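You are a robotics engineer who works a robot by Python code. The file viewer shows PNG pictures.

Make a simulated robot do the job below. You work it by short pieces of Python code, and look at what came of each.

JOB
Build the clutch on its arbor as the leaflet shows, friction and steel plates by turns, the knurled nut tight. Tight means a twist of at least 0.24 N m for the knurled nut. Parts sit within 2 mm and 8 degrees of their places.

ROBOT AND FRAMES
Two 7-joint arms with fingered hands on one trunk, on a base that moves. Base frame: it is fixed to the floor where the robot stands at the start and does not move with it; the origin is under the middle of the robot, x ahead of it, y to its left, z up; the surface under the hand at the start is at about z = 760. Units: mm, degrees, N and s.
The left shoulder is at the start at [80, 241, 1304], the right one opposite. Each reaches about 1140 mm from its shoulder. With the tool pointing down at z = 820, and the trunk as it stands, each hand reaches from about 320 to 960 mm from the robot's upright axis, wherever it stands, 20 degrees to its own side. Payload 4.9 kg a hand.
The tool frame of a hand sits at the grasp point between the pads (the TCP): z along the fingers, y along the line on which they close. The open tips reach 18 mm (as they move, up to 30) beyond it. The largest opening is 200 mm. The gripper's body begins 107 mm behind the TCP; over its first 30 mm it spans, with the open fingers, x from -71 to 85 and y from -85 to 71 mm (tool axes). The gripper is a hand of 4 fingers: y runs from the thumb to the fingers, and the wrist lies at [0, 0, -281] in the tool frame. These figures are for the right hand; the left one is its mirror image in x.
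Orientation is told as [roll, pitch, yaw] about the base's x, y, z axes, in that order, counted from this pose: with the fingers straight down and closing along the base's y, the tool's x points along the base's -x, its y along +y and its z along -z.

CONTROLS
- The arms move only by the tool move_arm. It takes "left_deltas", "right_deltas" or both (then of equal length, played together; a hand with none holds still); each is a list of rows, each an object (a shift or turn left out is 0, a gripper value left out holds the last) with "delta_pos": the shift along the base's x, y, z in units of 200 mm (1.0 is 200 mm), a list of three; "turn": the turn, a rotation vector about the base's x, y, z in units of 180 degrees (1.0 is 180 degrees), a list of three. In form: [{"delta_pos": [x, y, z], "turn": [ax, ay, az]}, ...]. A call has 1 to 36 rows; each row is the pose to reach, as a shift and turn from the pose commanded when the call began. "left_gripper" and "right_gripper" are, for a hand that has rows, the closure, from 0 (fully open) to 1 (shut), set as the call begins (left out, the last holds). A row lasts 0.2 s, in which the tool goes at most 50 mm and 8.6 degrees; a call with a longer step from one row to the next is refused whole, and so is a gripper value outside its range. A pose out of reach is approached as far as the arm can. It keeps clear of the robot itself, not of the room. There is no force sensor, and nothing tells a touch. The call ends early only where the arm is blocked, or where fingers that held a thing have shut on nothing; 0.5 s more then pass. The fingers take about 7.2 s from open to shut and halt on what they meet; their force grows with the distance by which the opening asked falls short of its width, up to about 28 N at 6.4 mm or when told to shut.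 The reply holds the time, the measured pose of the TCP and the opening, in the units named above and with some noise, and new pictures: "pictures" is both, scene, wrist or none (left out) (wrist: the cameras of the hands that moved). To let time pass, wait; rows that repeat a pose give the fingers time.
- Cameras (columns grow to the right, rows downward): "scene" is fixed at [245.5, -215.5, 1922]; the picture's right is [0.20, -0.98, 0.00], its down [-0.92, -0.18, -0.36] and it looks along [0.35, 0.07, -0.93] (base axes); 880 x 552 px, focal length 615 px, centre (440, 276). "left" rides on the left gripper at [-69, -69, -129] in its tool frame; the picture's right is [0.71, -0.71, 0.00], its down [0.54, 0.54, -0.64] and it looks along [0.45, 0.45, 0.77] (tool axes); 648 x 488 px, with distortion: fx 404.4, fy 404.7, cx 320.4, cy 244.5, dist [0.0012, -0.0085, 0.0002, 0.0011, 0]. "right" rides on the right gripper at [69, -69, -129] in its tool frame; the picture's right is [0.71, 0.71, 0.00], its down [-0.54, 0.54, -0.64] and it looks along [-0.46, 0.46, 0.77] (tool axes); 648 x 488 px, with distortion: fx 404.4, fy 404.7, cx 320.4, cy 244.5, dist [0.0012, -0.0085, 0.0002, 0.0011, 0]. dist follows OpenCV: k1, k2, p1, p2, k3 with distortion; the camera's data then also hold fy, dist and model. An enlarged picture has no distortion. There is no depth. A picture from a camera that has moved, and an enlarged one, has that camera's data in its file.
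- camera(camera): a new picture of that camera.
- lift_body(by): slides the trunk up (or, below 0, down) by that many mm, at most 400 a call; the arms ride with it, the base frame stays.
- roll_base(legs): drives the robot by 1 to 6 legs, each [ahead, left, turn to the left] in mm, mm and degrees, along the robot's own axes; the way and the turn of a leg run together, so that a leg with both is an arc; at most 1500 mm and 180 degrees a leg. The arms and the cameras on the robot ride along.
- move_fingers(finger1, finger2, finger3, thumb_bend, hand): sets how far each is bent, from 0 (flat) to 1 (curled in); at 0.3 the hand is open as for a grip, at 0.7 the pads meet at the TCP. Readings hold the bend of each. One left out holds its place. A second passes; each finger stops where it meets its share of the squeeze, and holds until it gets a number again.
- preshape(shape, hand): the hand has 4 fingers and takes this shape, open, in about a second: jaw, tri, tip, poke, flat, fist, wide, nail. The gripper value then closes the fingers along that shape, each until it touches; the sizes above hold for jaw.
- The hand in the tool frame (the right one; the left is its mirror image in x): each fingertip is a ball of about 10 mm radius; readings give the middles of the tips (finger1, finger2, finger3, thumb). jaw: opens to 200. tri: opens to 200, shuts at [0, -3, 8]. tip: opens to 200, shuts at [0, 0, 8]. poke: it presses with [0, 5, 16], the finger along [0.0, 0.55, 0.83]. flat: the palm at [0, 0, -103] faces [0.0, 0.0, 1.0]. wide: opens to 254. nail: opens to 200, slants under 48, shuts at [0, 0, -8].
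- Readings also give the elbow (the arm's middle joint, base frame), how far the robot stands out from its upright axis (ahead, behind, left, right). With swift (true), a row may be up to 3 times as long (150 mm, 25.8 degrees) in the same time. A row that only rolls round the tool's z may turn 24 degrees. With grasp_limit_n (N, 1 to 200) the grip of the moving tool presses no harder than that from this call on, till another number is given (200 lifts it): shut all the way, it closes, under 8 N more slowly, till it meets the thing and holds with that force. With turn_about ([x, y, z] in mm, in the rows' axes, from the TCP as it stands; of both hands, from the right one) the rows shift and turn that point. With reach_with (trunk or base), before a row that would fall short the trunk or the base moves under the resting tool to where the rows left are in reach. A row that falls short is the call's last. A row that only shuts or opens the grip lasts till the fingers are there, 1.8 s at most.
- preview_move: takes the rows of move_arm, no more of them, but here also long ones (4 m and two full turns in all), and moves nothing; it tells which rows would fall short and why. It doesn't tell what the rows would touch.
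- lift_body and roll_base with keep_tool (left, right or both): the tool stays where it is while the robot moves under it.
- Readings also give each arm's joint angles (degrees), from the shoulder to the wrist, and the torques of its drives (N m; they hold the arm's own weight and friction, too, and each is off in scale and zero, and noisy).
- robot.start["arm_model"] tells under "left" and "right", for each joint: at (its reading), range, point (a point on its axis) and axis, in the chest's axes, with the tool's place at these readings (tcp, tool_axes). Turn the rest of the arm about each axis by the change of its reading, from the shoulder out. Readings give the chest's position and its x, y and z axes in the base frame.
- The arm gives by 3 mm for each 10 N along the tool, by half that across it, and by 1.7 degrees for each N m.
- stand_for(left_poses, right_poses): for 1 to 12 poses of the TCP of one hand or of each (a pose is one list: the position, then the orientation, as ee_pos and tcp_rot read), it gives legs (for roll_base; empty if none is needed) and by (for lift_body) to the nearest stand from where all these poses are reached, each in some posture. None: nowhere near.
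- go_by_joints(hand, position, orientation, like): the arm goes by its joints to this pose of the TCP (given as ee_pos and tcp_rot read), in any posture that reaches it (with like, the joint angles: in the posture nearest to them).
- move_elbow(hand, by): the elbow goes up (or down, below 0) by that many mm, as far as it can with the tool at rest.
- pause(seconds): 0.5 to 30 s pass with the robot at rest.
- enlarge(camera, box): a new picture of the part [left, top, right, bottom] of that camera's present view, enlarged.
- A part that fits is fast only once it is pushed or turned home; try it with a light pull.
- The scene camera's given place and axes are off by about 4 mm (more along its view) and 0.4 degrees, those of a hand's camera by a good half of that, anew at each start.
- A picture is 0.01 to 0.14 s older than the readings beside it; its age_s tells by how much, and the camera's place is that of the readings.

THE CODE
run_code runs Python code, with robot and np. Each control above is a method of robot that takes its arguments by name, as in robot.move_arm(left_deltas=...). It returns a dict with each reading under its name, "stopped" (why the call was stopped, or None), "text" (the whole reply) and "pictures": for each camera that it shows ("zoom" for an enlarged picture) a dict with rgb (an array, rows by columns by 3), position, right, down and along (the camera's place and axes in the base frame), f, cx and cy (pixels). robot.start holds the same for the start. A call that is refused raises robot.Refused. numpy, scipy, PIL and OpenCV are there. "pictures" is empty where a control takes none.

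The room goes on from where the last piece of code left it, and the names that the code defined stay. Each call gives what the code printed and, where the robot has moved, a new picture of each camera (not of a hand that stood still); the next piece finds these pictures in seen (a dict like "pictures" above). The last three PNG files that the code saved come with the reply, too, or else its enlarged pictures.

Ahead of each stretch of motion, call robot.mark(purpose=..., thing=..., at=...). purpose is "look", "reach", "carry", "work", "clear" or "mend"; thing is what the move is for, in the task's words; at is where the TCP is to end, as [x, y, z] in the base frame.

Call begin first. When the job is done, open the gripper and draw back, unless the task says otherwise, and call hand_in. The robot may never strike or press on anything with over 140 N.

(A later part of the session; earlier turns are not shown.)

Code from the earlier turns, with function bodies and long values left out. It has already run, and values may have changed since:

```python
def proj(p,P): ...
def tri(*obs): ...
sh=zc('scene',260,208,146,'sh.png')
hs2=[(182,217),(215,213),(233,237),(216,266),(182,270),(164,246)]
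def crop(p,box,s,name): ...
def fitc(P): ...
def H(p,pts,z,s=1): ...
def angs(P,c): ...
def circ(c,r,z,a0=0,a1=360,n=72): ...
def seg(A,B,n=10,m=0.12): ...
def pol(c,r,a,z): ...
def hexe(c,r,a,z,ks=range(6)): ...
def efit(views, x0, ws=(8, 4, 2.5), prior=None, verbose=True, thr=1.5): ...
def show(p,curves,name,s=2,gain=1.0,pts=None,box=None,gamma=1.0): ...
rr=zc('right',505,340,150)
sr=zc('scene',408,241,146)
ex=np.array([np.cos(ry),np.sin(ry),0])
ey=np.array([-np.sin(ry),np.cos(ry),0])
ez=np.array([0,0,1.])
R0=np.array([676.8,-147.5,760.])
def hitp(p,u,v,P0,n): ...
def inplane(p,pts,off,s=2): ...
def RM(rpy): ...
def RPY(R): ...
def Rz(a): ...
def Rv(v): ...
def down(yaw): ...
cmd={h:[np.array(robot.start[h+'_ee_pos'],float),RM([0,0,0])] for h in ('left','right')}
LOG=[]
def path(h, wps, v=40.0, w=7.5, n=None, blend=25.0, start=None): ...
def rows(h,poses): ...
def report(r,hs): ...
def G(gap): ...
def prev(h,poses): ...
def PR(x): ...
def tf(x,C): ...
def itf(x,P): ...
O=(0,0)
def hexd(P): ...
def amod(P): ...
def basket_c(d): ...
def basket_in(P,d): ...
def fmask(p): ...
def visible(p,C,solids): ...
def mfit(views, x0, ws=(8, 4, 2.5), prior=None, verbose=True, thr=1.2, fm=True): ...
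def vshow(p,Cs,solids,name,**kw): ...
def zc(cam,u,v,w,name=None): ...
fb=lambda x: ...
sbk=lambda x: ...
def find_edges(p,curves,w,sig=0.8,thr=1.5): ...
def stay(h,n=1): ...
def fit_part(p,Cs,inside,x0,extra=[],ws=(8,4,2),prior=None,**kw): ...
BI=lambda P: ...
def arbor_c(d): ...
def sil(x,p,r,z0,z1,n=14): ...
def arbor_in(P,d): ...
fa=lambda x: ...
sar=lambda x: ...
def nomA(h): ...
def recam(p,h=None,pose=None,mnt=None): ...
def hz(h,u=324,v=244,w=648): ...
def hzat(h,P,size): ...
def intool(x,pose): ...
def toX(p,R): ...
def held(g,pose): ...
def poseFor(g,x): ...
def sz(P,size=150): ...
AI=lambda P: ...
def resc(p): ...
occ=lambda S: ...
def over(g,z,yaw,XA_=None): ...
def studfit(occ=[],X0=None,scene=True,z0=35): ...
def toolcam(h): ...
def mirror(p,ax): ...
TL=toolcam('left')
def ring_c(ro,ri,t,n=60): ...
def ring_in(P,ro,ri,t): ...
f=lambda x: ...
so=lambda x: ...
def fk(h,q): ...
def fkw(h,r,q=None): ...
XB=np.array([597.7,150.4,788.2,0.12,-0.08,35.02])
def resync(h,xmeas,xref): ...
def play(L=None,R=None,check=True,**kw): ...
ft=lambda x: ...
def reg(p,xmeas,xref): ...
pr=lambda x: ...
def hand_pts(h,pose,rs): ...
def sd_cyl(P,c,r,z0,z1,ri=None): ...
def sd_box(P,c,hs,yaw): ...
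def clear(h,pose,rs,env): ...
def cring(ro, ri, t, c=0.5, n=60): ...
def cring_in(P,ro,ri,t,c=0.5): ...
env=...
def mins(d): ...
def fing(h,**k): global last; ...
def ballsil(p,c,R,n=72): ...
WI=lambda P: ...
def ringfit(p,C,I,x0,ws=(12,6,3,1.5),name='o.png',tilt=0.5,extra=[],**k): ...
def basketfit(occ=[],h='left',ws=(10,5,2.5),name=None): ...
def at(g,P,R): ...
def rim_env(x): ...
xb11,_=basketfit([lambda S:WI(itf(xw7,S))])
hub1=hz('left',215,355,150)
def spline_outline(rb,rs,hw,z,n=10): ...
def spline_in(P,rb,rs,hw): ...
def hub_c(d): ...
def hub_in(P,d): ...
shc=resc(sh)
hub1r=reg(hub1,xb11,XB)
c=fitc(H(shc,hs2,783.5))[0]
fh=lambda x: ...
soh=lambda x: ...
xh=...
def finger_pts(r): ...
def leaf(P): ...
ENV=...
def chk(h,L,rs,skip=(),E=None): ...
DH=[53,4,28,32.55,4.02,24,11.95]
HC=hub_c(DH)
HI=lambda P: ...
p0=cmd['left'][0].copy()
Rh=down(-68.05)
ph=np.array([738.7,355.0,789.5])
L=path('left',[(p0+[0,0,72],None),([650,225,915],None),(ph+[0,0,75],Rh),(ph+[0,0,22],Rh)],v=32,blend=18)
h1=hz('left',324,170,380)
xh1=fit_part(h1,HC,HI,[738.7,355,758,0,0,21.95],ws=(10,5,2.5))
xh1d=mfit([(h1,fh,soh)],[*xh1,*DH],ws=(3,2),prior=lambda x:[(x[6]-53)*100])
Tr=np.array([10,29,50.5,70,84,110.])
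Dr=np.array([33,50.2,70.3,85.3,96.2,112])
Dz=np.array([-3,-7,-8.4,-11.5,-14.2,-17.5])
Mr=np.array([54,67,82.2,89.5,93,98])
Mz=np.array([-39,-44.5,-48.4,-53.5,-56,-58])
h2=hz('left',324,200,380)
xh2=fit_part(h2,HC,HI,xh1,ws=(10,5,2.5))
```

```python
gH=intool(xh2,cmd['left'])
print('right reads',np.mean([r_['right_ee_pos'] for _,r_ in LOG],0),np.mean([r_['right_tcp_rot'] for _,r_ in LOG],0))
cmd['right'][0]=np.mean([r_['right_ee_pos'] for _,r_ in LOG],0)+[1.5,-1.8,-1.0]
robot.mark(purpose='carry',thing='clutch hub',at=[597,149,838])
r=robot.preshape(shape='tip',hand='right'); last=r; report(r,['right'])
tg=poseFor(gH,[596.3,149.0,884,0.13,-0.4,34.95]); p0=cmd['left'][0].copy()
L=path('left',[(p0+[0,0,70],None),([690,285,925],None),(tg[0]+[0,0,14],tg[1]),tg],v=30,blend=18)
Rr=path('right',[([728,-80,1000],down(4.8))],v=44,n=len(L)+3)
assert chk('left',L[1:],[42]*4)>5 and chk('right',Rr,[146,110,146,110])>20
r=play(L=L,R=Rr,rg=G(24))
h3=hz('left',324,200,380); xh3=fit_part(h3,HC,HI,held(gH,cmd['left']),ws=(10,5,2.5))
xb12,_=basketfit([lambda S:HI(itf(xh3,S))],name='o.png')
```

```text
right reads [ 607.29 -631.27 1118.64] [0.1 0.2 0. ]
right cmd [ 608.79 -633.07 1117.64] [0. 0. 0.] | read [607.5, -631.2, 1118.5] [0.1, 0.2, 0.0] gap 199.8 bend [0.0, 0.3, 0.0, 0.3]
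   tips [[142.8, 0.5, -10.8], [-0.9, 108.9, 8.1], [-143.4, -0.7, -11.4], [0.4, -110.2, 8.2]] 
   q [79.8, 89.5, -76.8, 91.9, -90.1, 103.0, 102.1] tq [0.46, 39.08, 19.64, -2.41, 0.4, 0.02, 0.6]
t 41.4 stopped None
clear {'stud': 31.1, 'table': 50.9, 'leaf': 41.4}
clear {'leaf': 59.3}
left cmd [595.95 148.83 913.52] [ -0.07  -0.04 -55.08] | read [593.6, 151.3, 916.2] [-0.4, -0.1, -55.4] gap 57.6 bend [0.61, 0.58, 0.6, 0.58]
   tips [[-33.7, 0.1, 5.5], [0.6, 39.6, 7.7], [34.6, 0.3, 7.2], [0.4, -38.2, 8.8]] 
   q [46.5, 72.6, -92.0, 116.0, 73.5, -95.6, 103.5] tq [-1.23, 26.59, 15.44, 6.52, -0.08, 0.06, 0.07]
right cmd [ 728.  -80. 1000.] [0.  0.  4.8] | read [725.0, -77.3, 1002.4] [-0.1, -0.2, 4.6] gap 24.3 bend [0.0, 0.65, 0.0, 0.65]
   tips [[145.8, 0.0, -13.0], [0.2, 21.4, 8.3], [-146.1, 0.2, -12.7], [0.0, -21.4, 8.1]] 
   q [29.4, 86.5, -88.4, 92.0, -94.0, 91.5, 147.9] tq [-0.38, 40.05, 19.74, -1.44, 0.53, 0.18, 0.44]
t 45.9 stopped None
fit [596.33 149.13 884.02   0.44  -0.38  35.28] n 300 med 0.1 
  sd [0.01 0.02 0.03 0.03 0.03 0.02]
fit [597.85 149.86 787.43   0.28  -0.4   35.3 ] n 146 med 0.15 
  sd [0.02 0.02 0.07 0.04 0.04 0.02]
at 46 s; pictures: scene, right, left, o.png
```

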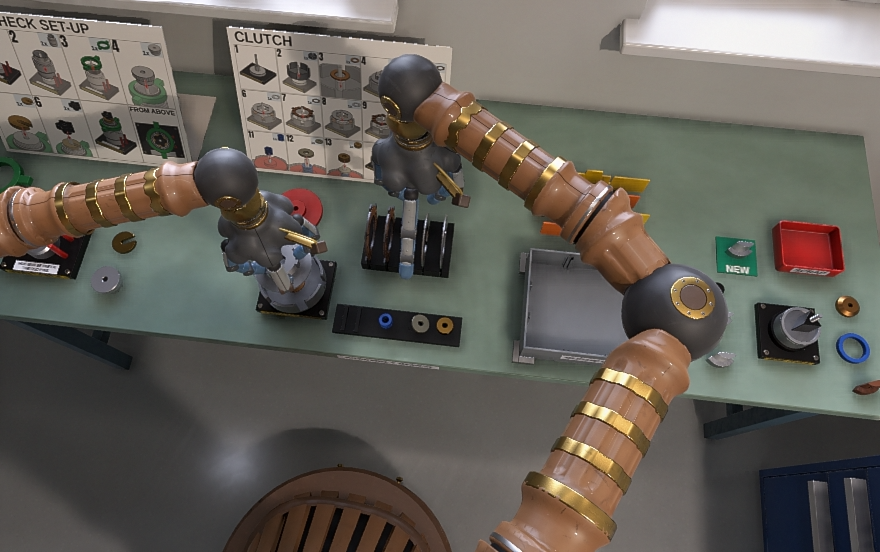

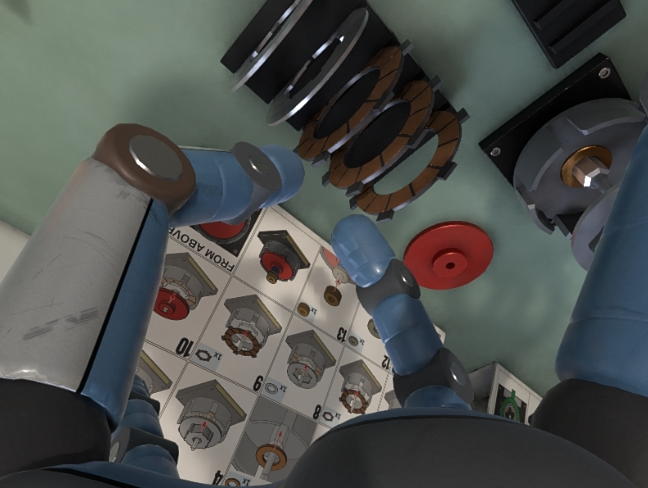

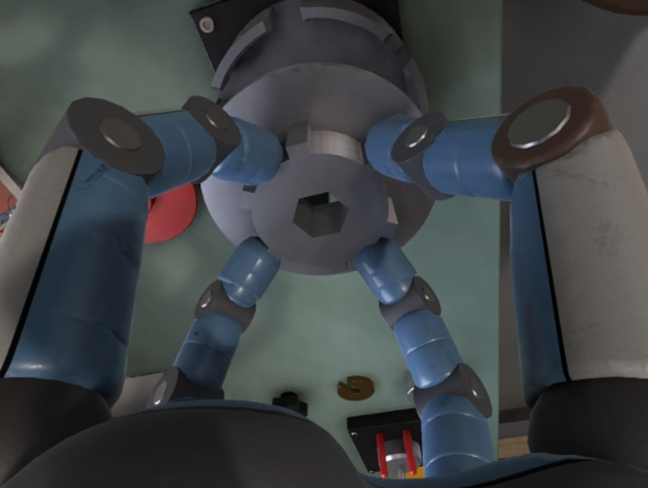

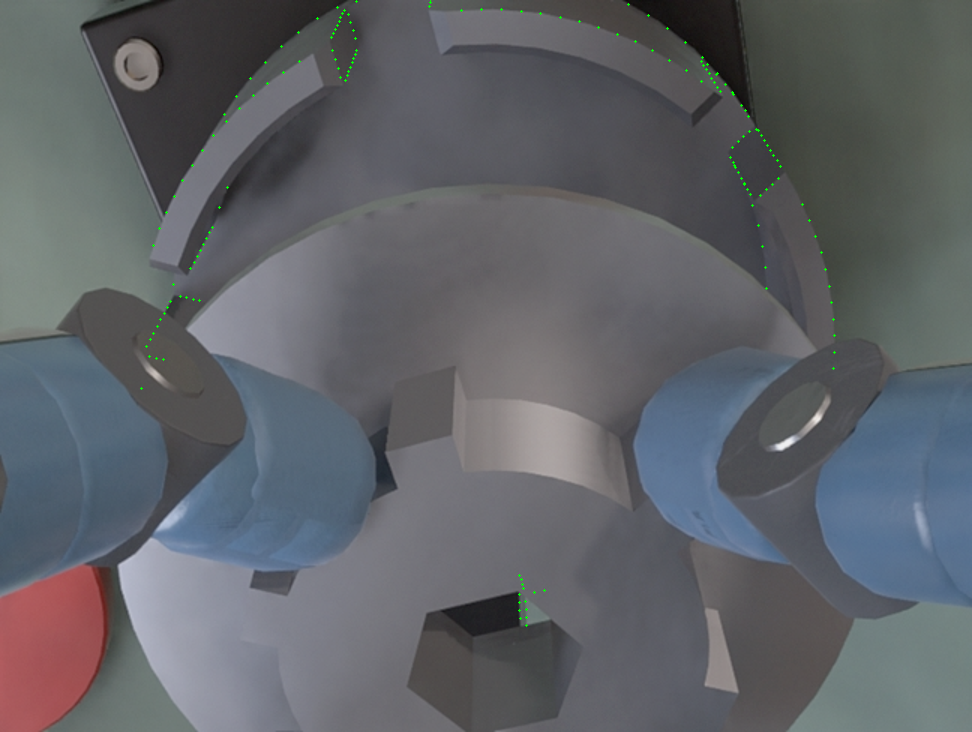

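```python
def onaxis(xb,h,yaw=None): return np.r_[tf(xb,np.array([0,0,float(h)])),xb[3],xb[4],xb[5] if yaw is None else yaw]
gH=intool(xh3,cmd['left'])
xb=xb12.copy(); xb[3:5]=[0.25,-0.35]
r=play(L=path('left',[poseFor(gH,onaxis(xb,92)),poseFor(gH,onaxis(xb,30.5))],v=16,blend=3))
h4=hz('left',324,200,380); xh4=fit_part(h4,HC,HI,held(gH,cmd['left']),extra=[lambda S:AI(itf(xb,S))],ws=(6,2.5))
xb13,_=basketfit([lambda S:HI(itf(xh4,S))])
def rel(x,xb): return toX(itf(xb,x[:3]),PR(xb).T@PR(x))
print('hub in basket frame (left cam)',rel(xh4,xb13))
xb13r,q=basketfit([lambda S:HI(itf(xh4,S))],h='right',ws=(16,10,5,2.5),name='o.png')
gH=intool(xh4,cmd['left'])
for hh in (24,22,20,18): print(hh,clear('left',poseFor(gH,onaxis(xb13,hh)),[38,42.5,38,42.5],{'rim':rim_env(xb13)}))
```

```text
left cmd [597.29 149.53 847.43] [ -0.21  -0.19 -55.07] | read [595.9, 151.6, 849.4] [-0.4, -0.1, -55.4] gap 58.0 bend [0.61, 0.58, 0.6, 0.58]
   tips [[-33.7, 0.1, 5.5], [-1.1, 38.9, 8.2], [34.6, 0.3, 7.2], [0.4, -38.2, 8.8]] 
   q [47.2, 68.4, -97.4, 112.7, 67.4, -91.5, 101.2] tq [-1.63, 25.25, 15.2, 8.12, -0.1, 0.11, 0.06]
t 47.5 stopped None
fit [597.65 149.65 818.05   0.35  -0.42  35.28] n 277 med 0.14 
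  sd [0.01 0.02 0.03 0.03 0.03 0.02]
fit [596.44 149.16 787.67   0.11  -0.41  35.31] n 158 med 0.14 
  sd [0.02 0.02 0.03 0.03 0.03 0.02]
hub in basket frame (left cam) [ 1.48 -0.37 30.37  0.19 -0.15 -0.03]
fit [597.15 146.18 784.08  -6.03  -0.6   35.04] n 146 med 0.63 
  sd [0.12 0.33 0.38 0.18 0.18 0.11]
24 {'rim': [5.9, 5.3, 5.4, 5.9, 115.9]}
22 {'rim': [4.3, 4.0, 3.9, 4.5, 113.9]}
20 {'rim': [2.7, 2.6, 2.2, 3.2, 111.9]}
18 {'rim': [1.1, 1.4, 0.6, 1.9, 109.9]}
at 48 s; pictures: scene, left, o.png
```

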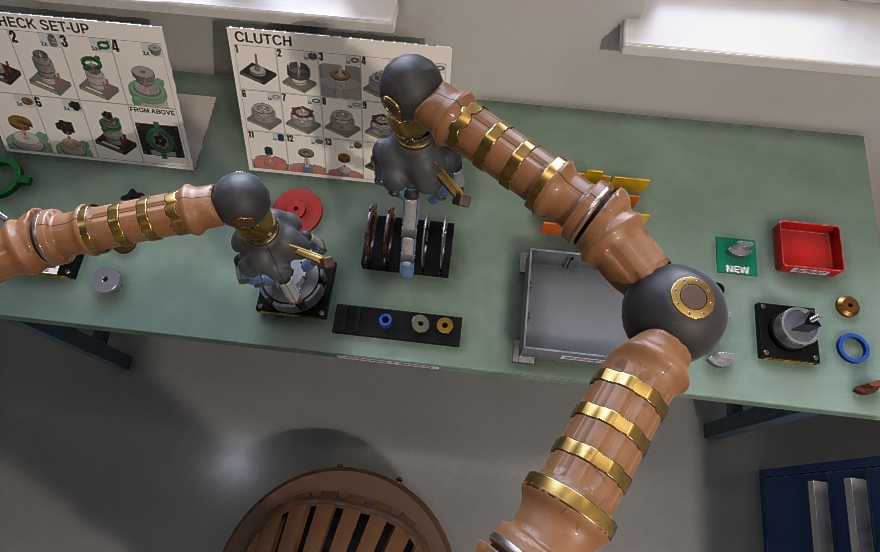

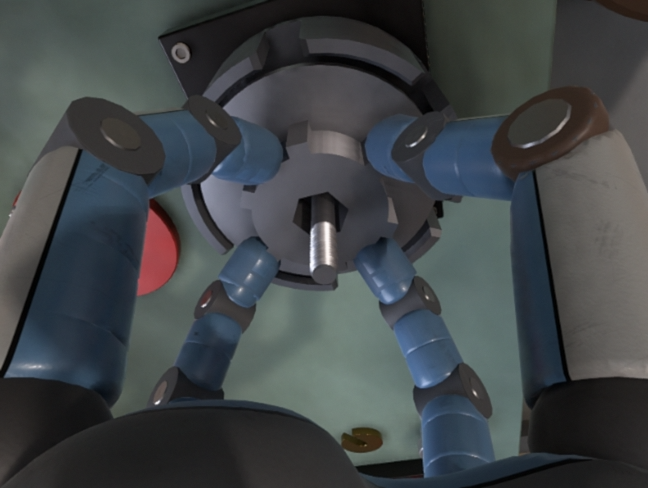

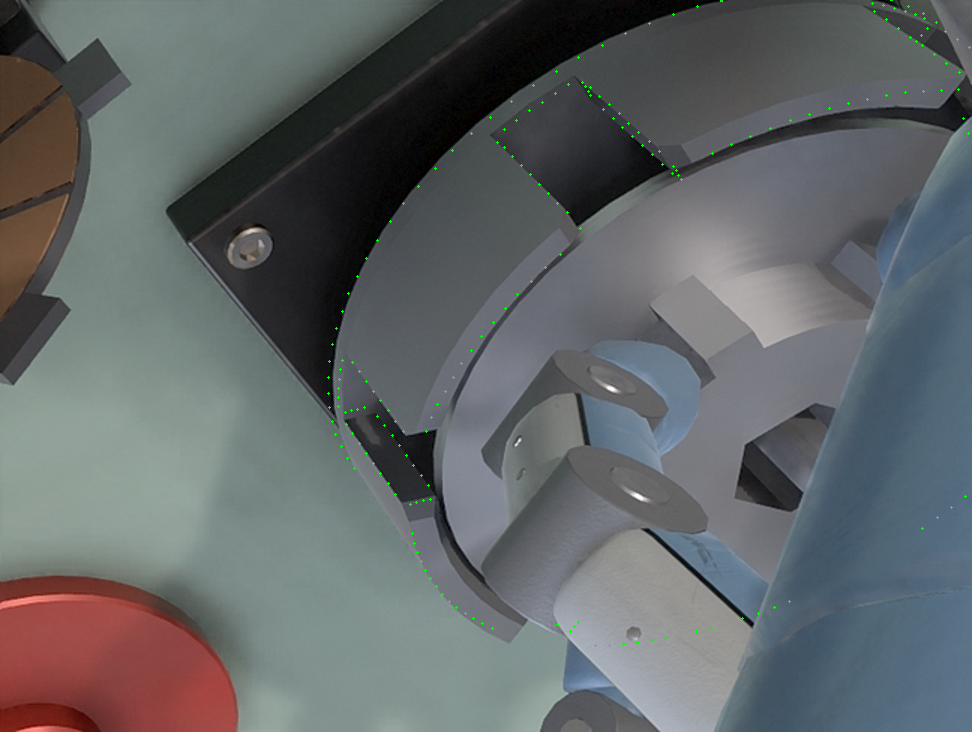

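```python
L=[poseFor(gH,onaxis(xb13,hh)) for hh in (29.5,28,26,23.5,21,19.8)]
r=play(L=L)
h5=hz('left',324,200,380); xh5=fit_part(h5,HC,HI,held(gH,cmd['left']),extra=[lambda S:AI(itf(xb13,S))],ws=(6,2.5))
xb14,_=basketfit([lambda S:HI(itf(xh5,S))])
print('hub in basket frame (left cam)',rel(xh5,xb14))
```

```text
left cmd [595.95 149.12 836.85] [ -0.35  -0.38 -55.04] | read [594.5, 151.6, 838.2] [-0.7, -0.7, -54.9] gap 57.8 bend [0.61, 0.58, 0.6, 0.58]
   tips [[-33.7, 0.1, 5.5], [0.0, 39.9, 8.6], [34.6, 0.3, 7.2], [0.4, -38.2, 8.8]] 
   q [47.7, 67.4, -98.1, 112.3, 66.4, -90.7, 101.0] tq [-1.7, 26.22, 15.39, 8.4, -0.07, 0.02, 0.07]
t 49.0 stopped None
fit [596.34 149.22 807.37   0.13  -0.36  35.29] n 276 med 0.12 
  sd [0.01 0.03 0.03 0.03 0.03 0.02]
fit [596.34 149.09 788.52   0.38  -0.39  34.86] n 182 med 0.17 
  sd [0.01 0.02 0.03 0.03 0.03 0.02]
hub in basket frame (left cam) [ 0.25  0.13 18.85 -0.18  0.16  0.43]
at 49 s; pictures: scene, left, 134_zoom.png, 135_zoom.png
```

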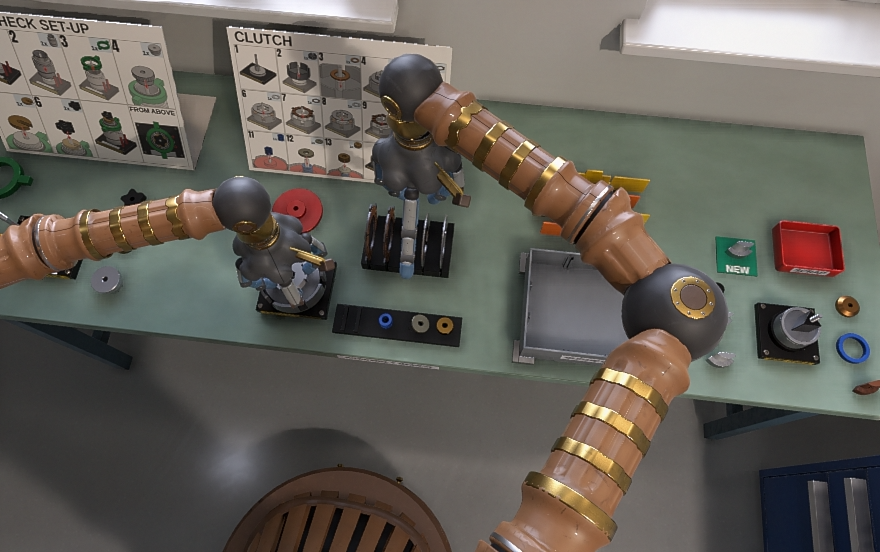

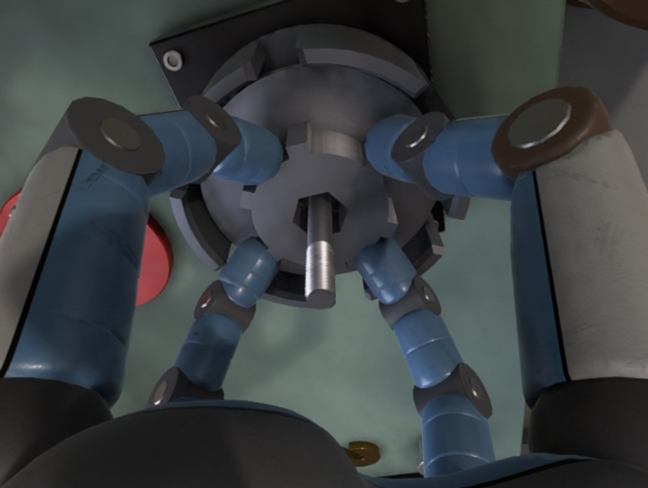

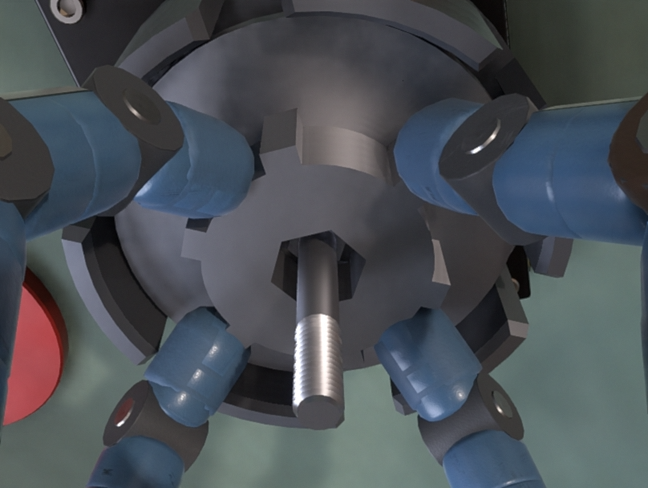

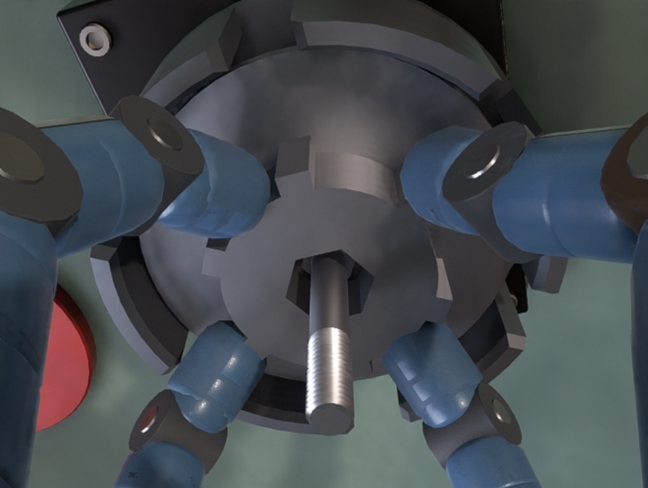

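```python
robot.mark(purpose='clear',thing='clutch hub',at=[596,149,865])
p0,R_=cmd['left'][0].copy(),cmd['left'][1]
r=play(L=[(p0+[0,0,d],R_) for d in (0.5,1.5,2.5,4,8,16,24,28)],lg=G(70))
h6=hzat('left',XB[:3]+[0,0,25],135)
xh6=fit_part(h6,HC,HI,onaxis(xb14,7.5),extra=[lambda S:AI(itf(xb14,S)),lambda S:BI(itf(xb14,S))],ws=(10,5,2.5))
xb15,_=basketfit([lambda S:HI(itf(xh6,S))])
print('hub in basket frame',rel(xh6,xb15))
vshow(h6,[tf(xh6,c) for c in HC],[lambda S:HI(itf(xh6,S)),lambda S:BI(itf(xb15,S))],'o.png',s=1.5,gamma=.7)
```

```text
left cmd [595.95 149.12 864.85] [ -0.35  -0.38 -55.04] | read [594.0, 150.2, 865.6] [-0.6, -0.7, -54.9] gap 69.2 bend [0.56, 0.56, 0.56, 0.56]
   tips [[-44.6, 0.2, 7.8], [-0.3, 45.4, 8.3], [43.5, 0.4, 8.1], [-0.3, -43.9, 7.8]] 
   q [47.4, 69.4, -96.0, 113.9, 69.0, -92.3, 102.1] tq [-1.45, 25.26, 13.34, 6.7, 0.0, -0.02, -0.05]
t 51.9 stopped None
fit [596.56 150.38 796.35   0.42  -0.31  34.88] n 336 med 0.11 
  sd [0.01 0.02 0.04 0.03 0.03 0.02]
fit [596.45 149.92 788.24   0.42  -0.27  34.86] n 236 med 0.14 
  sd [0.01 0.02 0.03 0.03 0.03 0.01]
hub in basket frame [ 0.42  0.34  8.1  -0.02 -0.04  0.03]
at 52 s; pictures: scene, left, o.png
```

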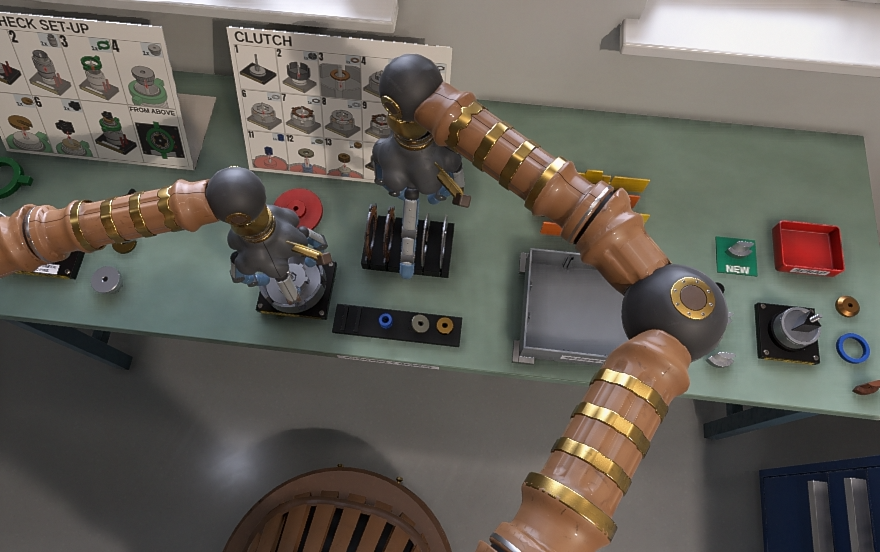

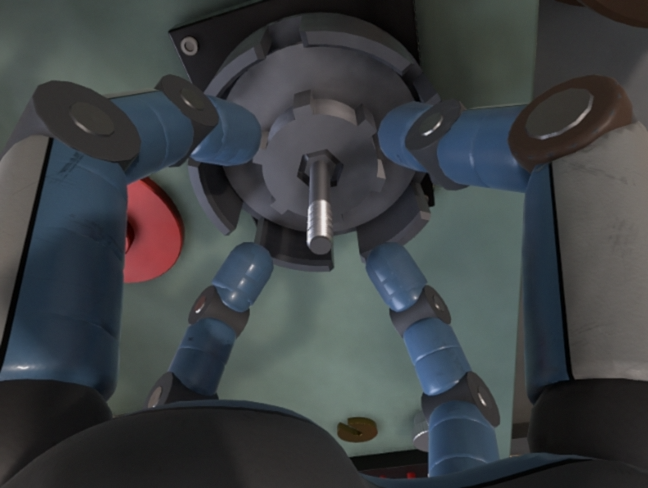

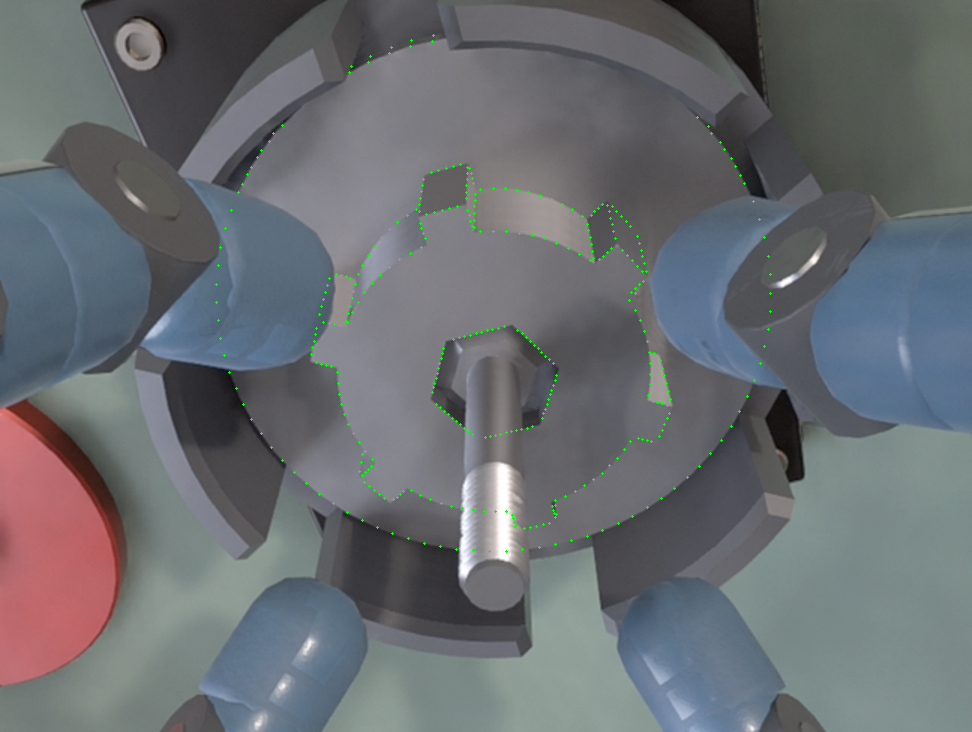

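```python
HUBREL=rel(xh6,xb15)
def comp(xb,xr): return toX(tf(xb,np.array(xr[:3])),PR(xb)@PR(xr))
def fric_c(d):
    Ro,Ri,rt_,hw,tc,tt=d; C=[]
    for s in (-1,1):
        C+=spline_outline(Ro,rt_,hw,s*tc/2,12)+[circ(O,Ri,s*tc/2,0,355,72)]
    for k in range(6):
        for s in (-1,1): C.append(seg([rt_,s*hw,-tc/2],[rt_,s*hw,tc/2],3,.3)@Rz(60*k).T)
    return C
def fric_in(P,d):
    Ro,Ri,rt_,hw,tc,tt=d; e=.06
    return (abs(P[...,2])<tc/2-e)&(np.hypot(P[...,0],P[...,1])>Ri+e)&spline_in(P,Ro-e,rt_-e,hw-e)
def steel_c(d):
    Ro,rb,rs,hw,t=d; C=[]
    for s in (-1,1): C+=spline_outline(rb,rs,hw,s*t/2,10)+[circ(O,Ro,s*t/2,0,356,90)]
    return C
def steel_in(P,d):
    Ro,rb,rs,hw,t=d; e=.06
    return (abs(P[...,2])<t/2-e)&(np.hypot(P[...,0],P[...,1])<Ro-e)&~spline_in(P,rb+e,rs+e,hw+e)
RP=np.c_[ex,-ez,ey]
def rackpose(off,h,a): return toX(R0+ex*55+ey*off+ez*h+[1.5,3.5,0],RP@Rz(a))
XP0=[rackpose(158.5,62,0),rackpose(123.5,62,0),rackpose(88,62,0),rackpose(52.2,58,-40.5),rackpose(16.8,58,-40.5)]
k1=hz('right',380,130,250); k2=hz('right',300,65,180); src=resc(sr)
DF=[53,35,61.5,7,3.4,4.4]; DS=[53,28.5,33,4.5,3.2]
show(k1,[tf(x,c) for x in XP0[:3] for c in fric_c(DF)],'o.png',gamma=.6)
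show(k2,[tf(x,c) for x in XP0[3:] for c in steel_c(DS)],'o2.png',gamma=.6)
TR=toolcam('right')
print('tip21',tri((TR,257,176),(mirror(TR,1),403,279)),tri((TR,156,157),(mirror(TR,1),456,374)))
```

```text
tip21 (array([  9.12, -36.09, -14.43]), [2.04, 2.04]) (array([  8.94, -64.2 , -42.73]), [0.28, 0.28])
at 52 s; pictures: o.png, o2.png
```

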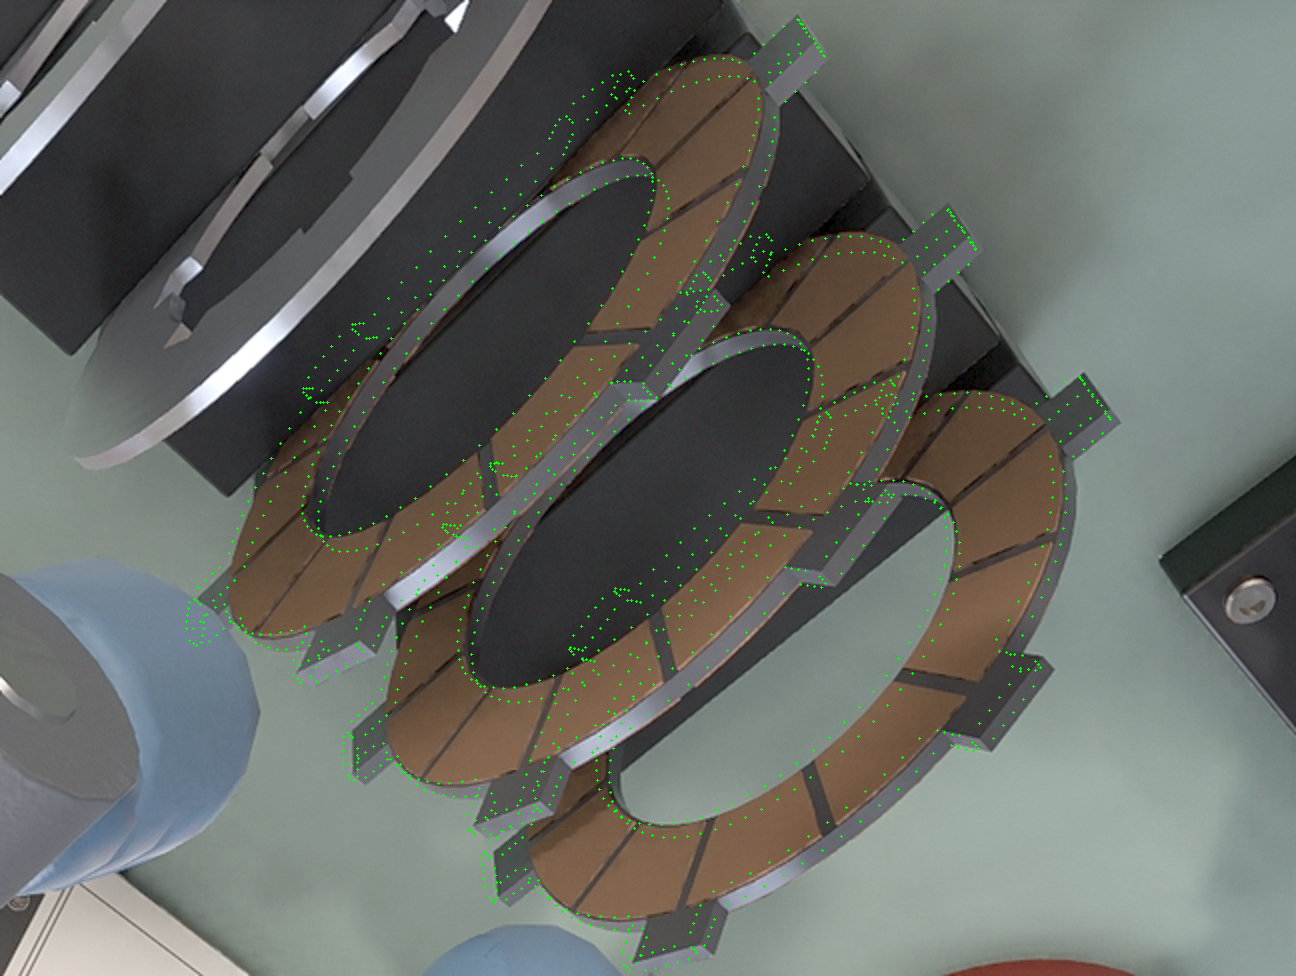

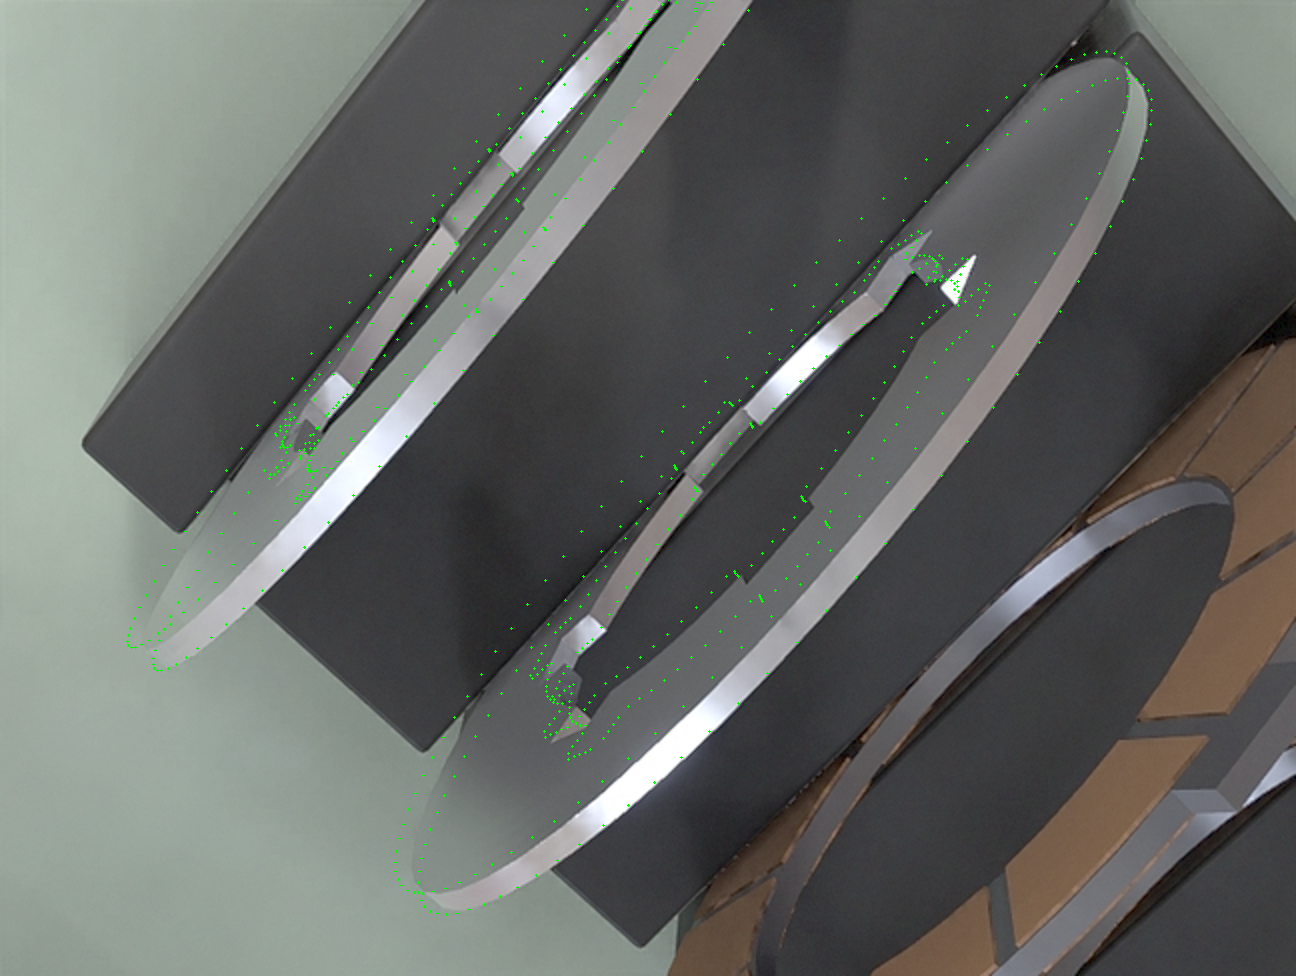

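```python
rackS=lambda S:(S[...,2]<790)
ff=lambda x:[tf(x,C) for C in fric_c([*x[6:],4.4])]
XP=[x.copy() for x in XP0]
FI=lambda P:fric_in(P,DF); SI=lambda P:steel_in(P,DS)
def others(i,XP): return [(lambda S,x=XP[j],I=(FI if j<3 else SI):I(itf(x,S))) for j in range(5) if j!=i and XP[j] is not None]+[rackS]
for i in (2,1,0):
    x=mfit([(k1,ff,lambda x:[lambda S:fric_in(itf(x,S),[*x[6:],4.4])]+others(i,XP))],[*XP[i],*DF[:5]],ws=(8,5,3,2),prior=lambda x:[(x[6]-53)*100])
    XP[i]=x[:6]; print(i,'normal',PR(x)[:,2]*100,'x',PR(x)[:,0]*100)
vshow(k1,ff(x),[lambda S:fric_in(itf(x,S),[*x[6:],4.4])]+others(0,XP),'o.png',gamma=.6,s=3,box=[200,150,600,488])
fs=lambda x:[tf(x,C) for C in steel_c(x[6:])]
rrc=dict(rr); rrc['position']=rr['position']+[1.5,3.5,0]
x=mfit([(rrc,fs,lambda x:[lambda S:steel_in(itf(x,S),x[6:]),rackS])],[*XP[4],*DS],ws=(8,5,3,2),prior=lambda x:[(x[6]-53)*100])
print('normal',PR(x)[:,2]*100,'x',PR(x)[:,0]*100,XP[4])
vshow(rrc,fs(x),[lambda S:steel_in(itf(x,S),x[6:]),rackS],'o2.png',gamma=.6,s=4,box=[180,60,400,310])
x=mfit([(k2,fs,lambda x:[lambda S:steel_in(itf(x,S),x[6:]),rackS])],[*XP[3],*DS],ws=(10,5,3,2),prior=lambda x:[(x[6]-53)*100])
print('normal',PR(x)[:,2]*100,'x',PR(x)[:,0]*100,XP[3])
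vshow(k2,fs(x),[lambda S:steel_in(itf(x,S),x[6:]),rackS],'o3.png',gamma=.6,s=2)
```

```text
fit [724.74 -52.07 824.51 -89.72  -8.23   5.12  53.    34.26  60.85   7.06   3.14] n 279 med 0.31 
  sd [0.06 0.1  0.29 0.03 0.05 0.07 0.   0.06 0.07 0.04 0.04]
2 normal [-9.14 99.58 -0.17] x [99.58  9.14  0.22]
fit [721.57 -16.79 824.38 -89.69  -8.27   5.13  53.    34.37  60.87   7.06   3.18] n 276 med 0.21 
  sd [0.03 0.07 0.16 0.02 0.03 0.04 0.   0.03 0.04 0.02 0.03]
1 normal [-9.18 99.58 -0.12] x [99.58  9.18  0.25]
fit [718.34  18.42 824.2  -89.75  -8.29   5.18  53.    34.28  60.89   7.07   3.01] n 237 med 0.12 
  sd [0.03 0.08 0.13 0.03 0.03 0.04 0.   0.02 0.03 0.02 0.03]
0 normal [-9.2  99.58 -0.23] x [99.58  9.2   0.17]
fit [ 732.97 -117.15  812.5   -92.57   -7.72  -34.26   53.     27.19   31.84    3.81   -0.  ] n 159 med 0.16 
  sd [0.24 0.84 0.66 0.18 0.32 0.29 0.   0.05 0.04 0.03 0.04]
normal [-8.3  99.53 -5.05] x [77.15  9.63 62.89] [ 731.7  -122.66  818.    -89.68   -7.53  -35.7 ]
fit [729.18 -85.88 813.52 -89.69  -8.28 -34.82  53.    28.66  33.27   4.69   2.61] n 238 med 0.09 
  sd [0.02 0.02 0.09 0.01 0.02 0.05 0.   0.02 0.04 0.02 0.01]
normal [-9.19 99.58 -0.13] x [76.17  7.12 64.4 ] [728.74 -87.38 818.   -89.68  -7.53 -35.7 ]
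at 52 s; pictures: o.png, o2.png, o3.png
```

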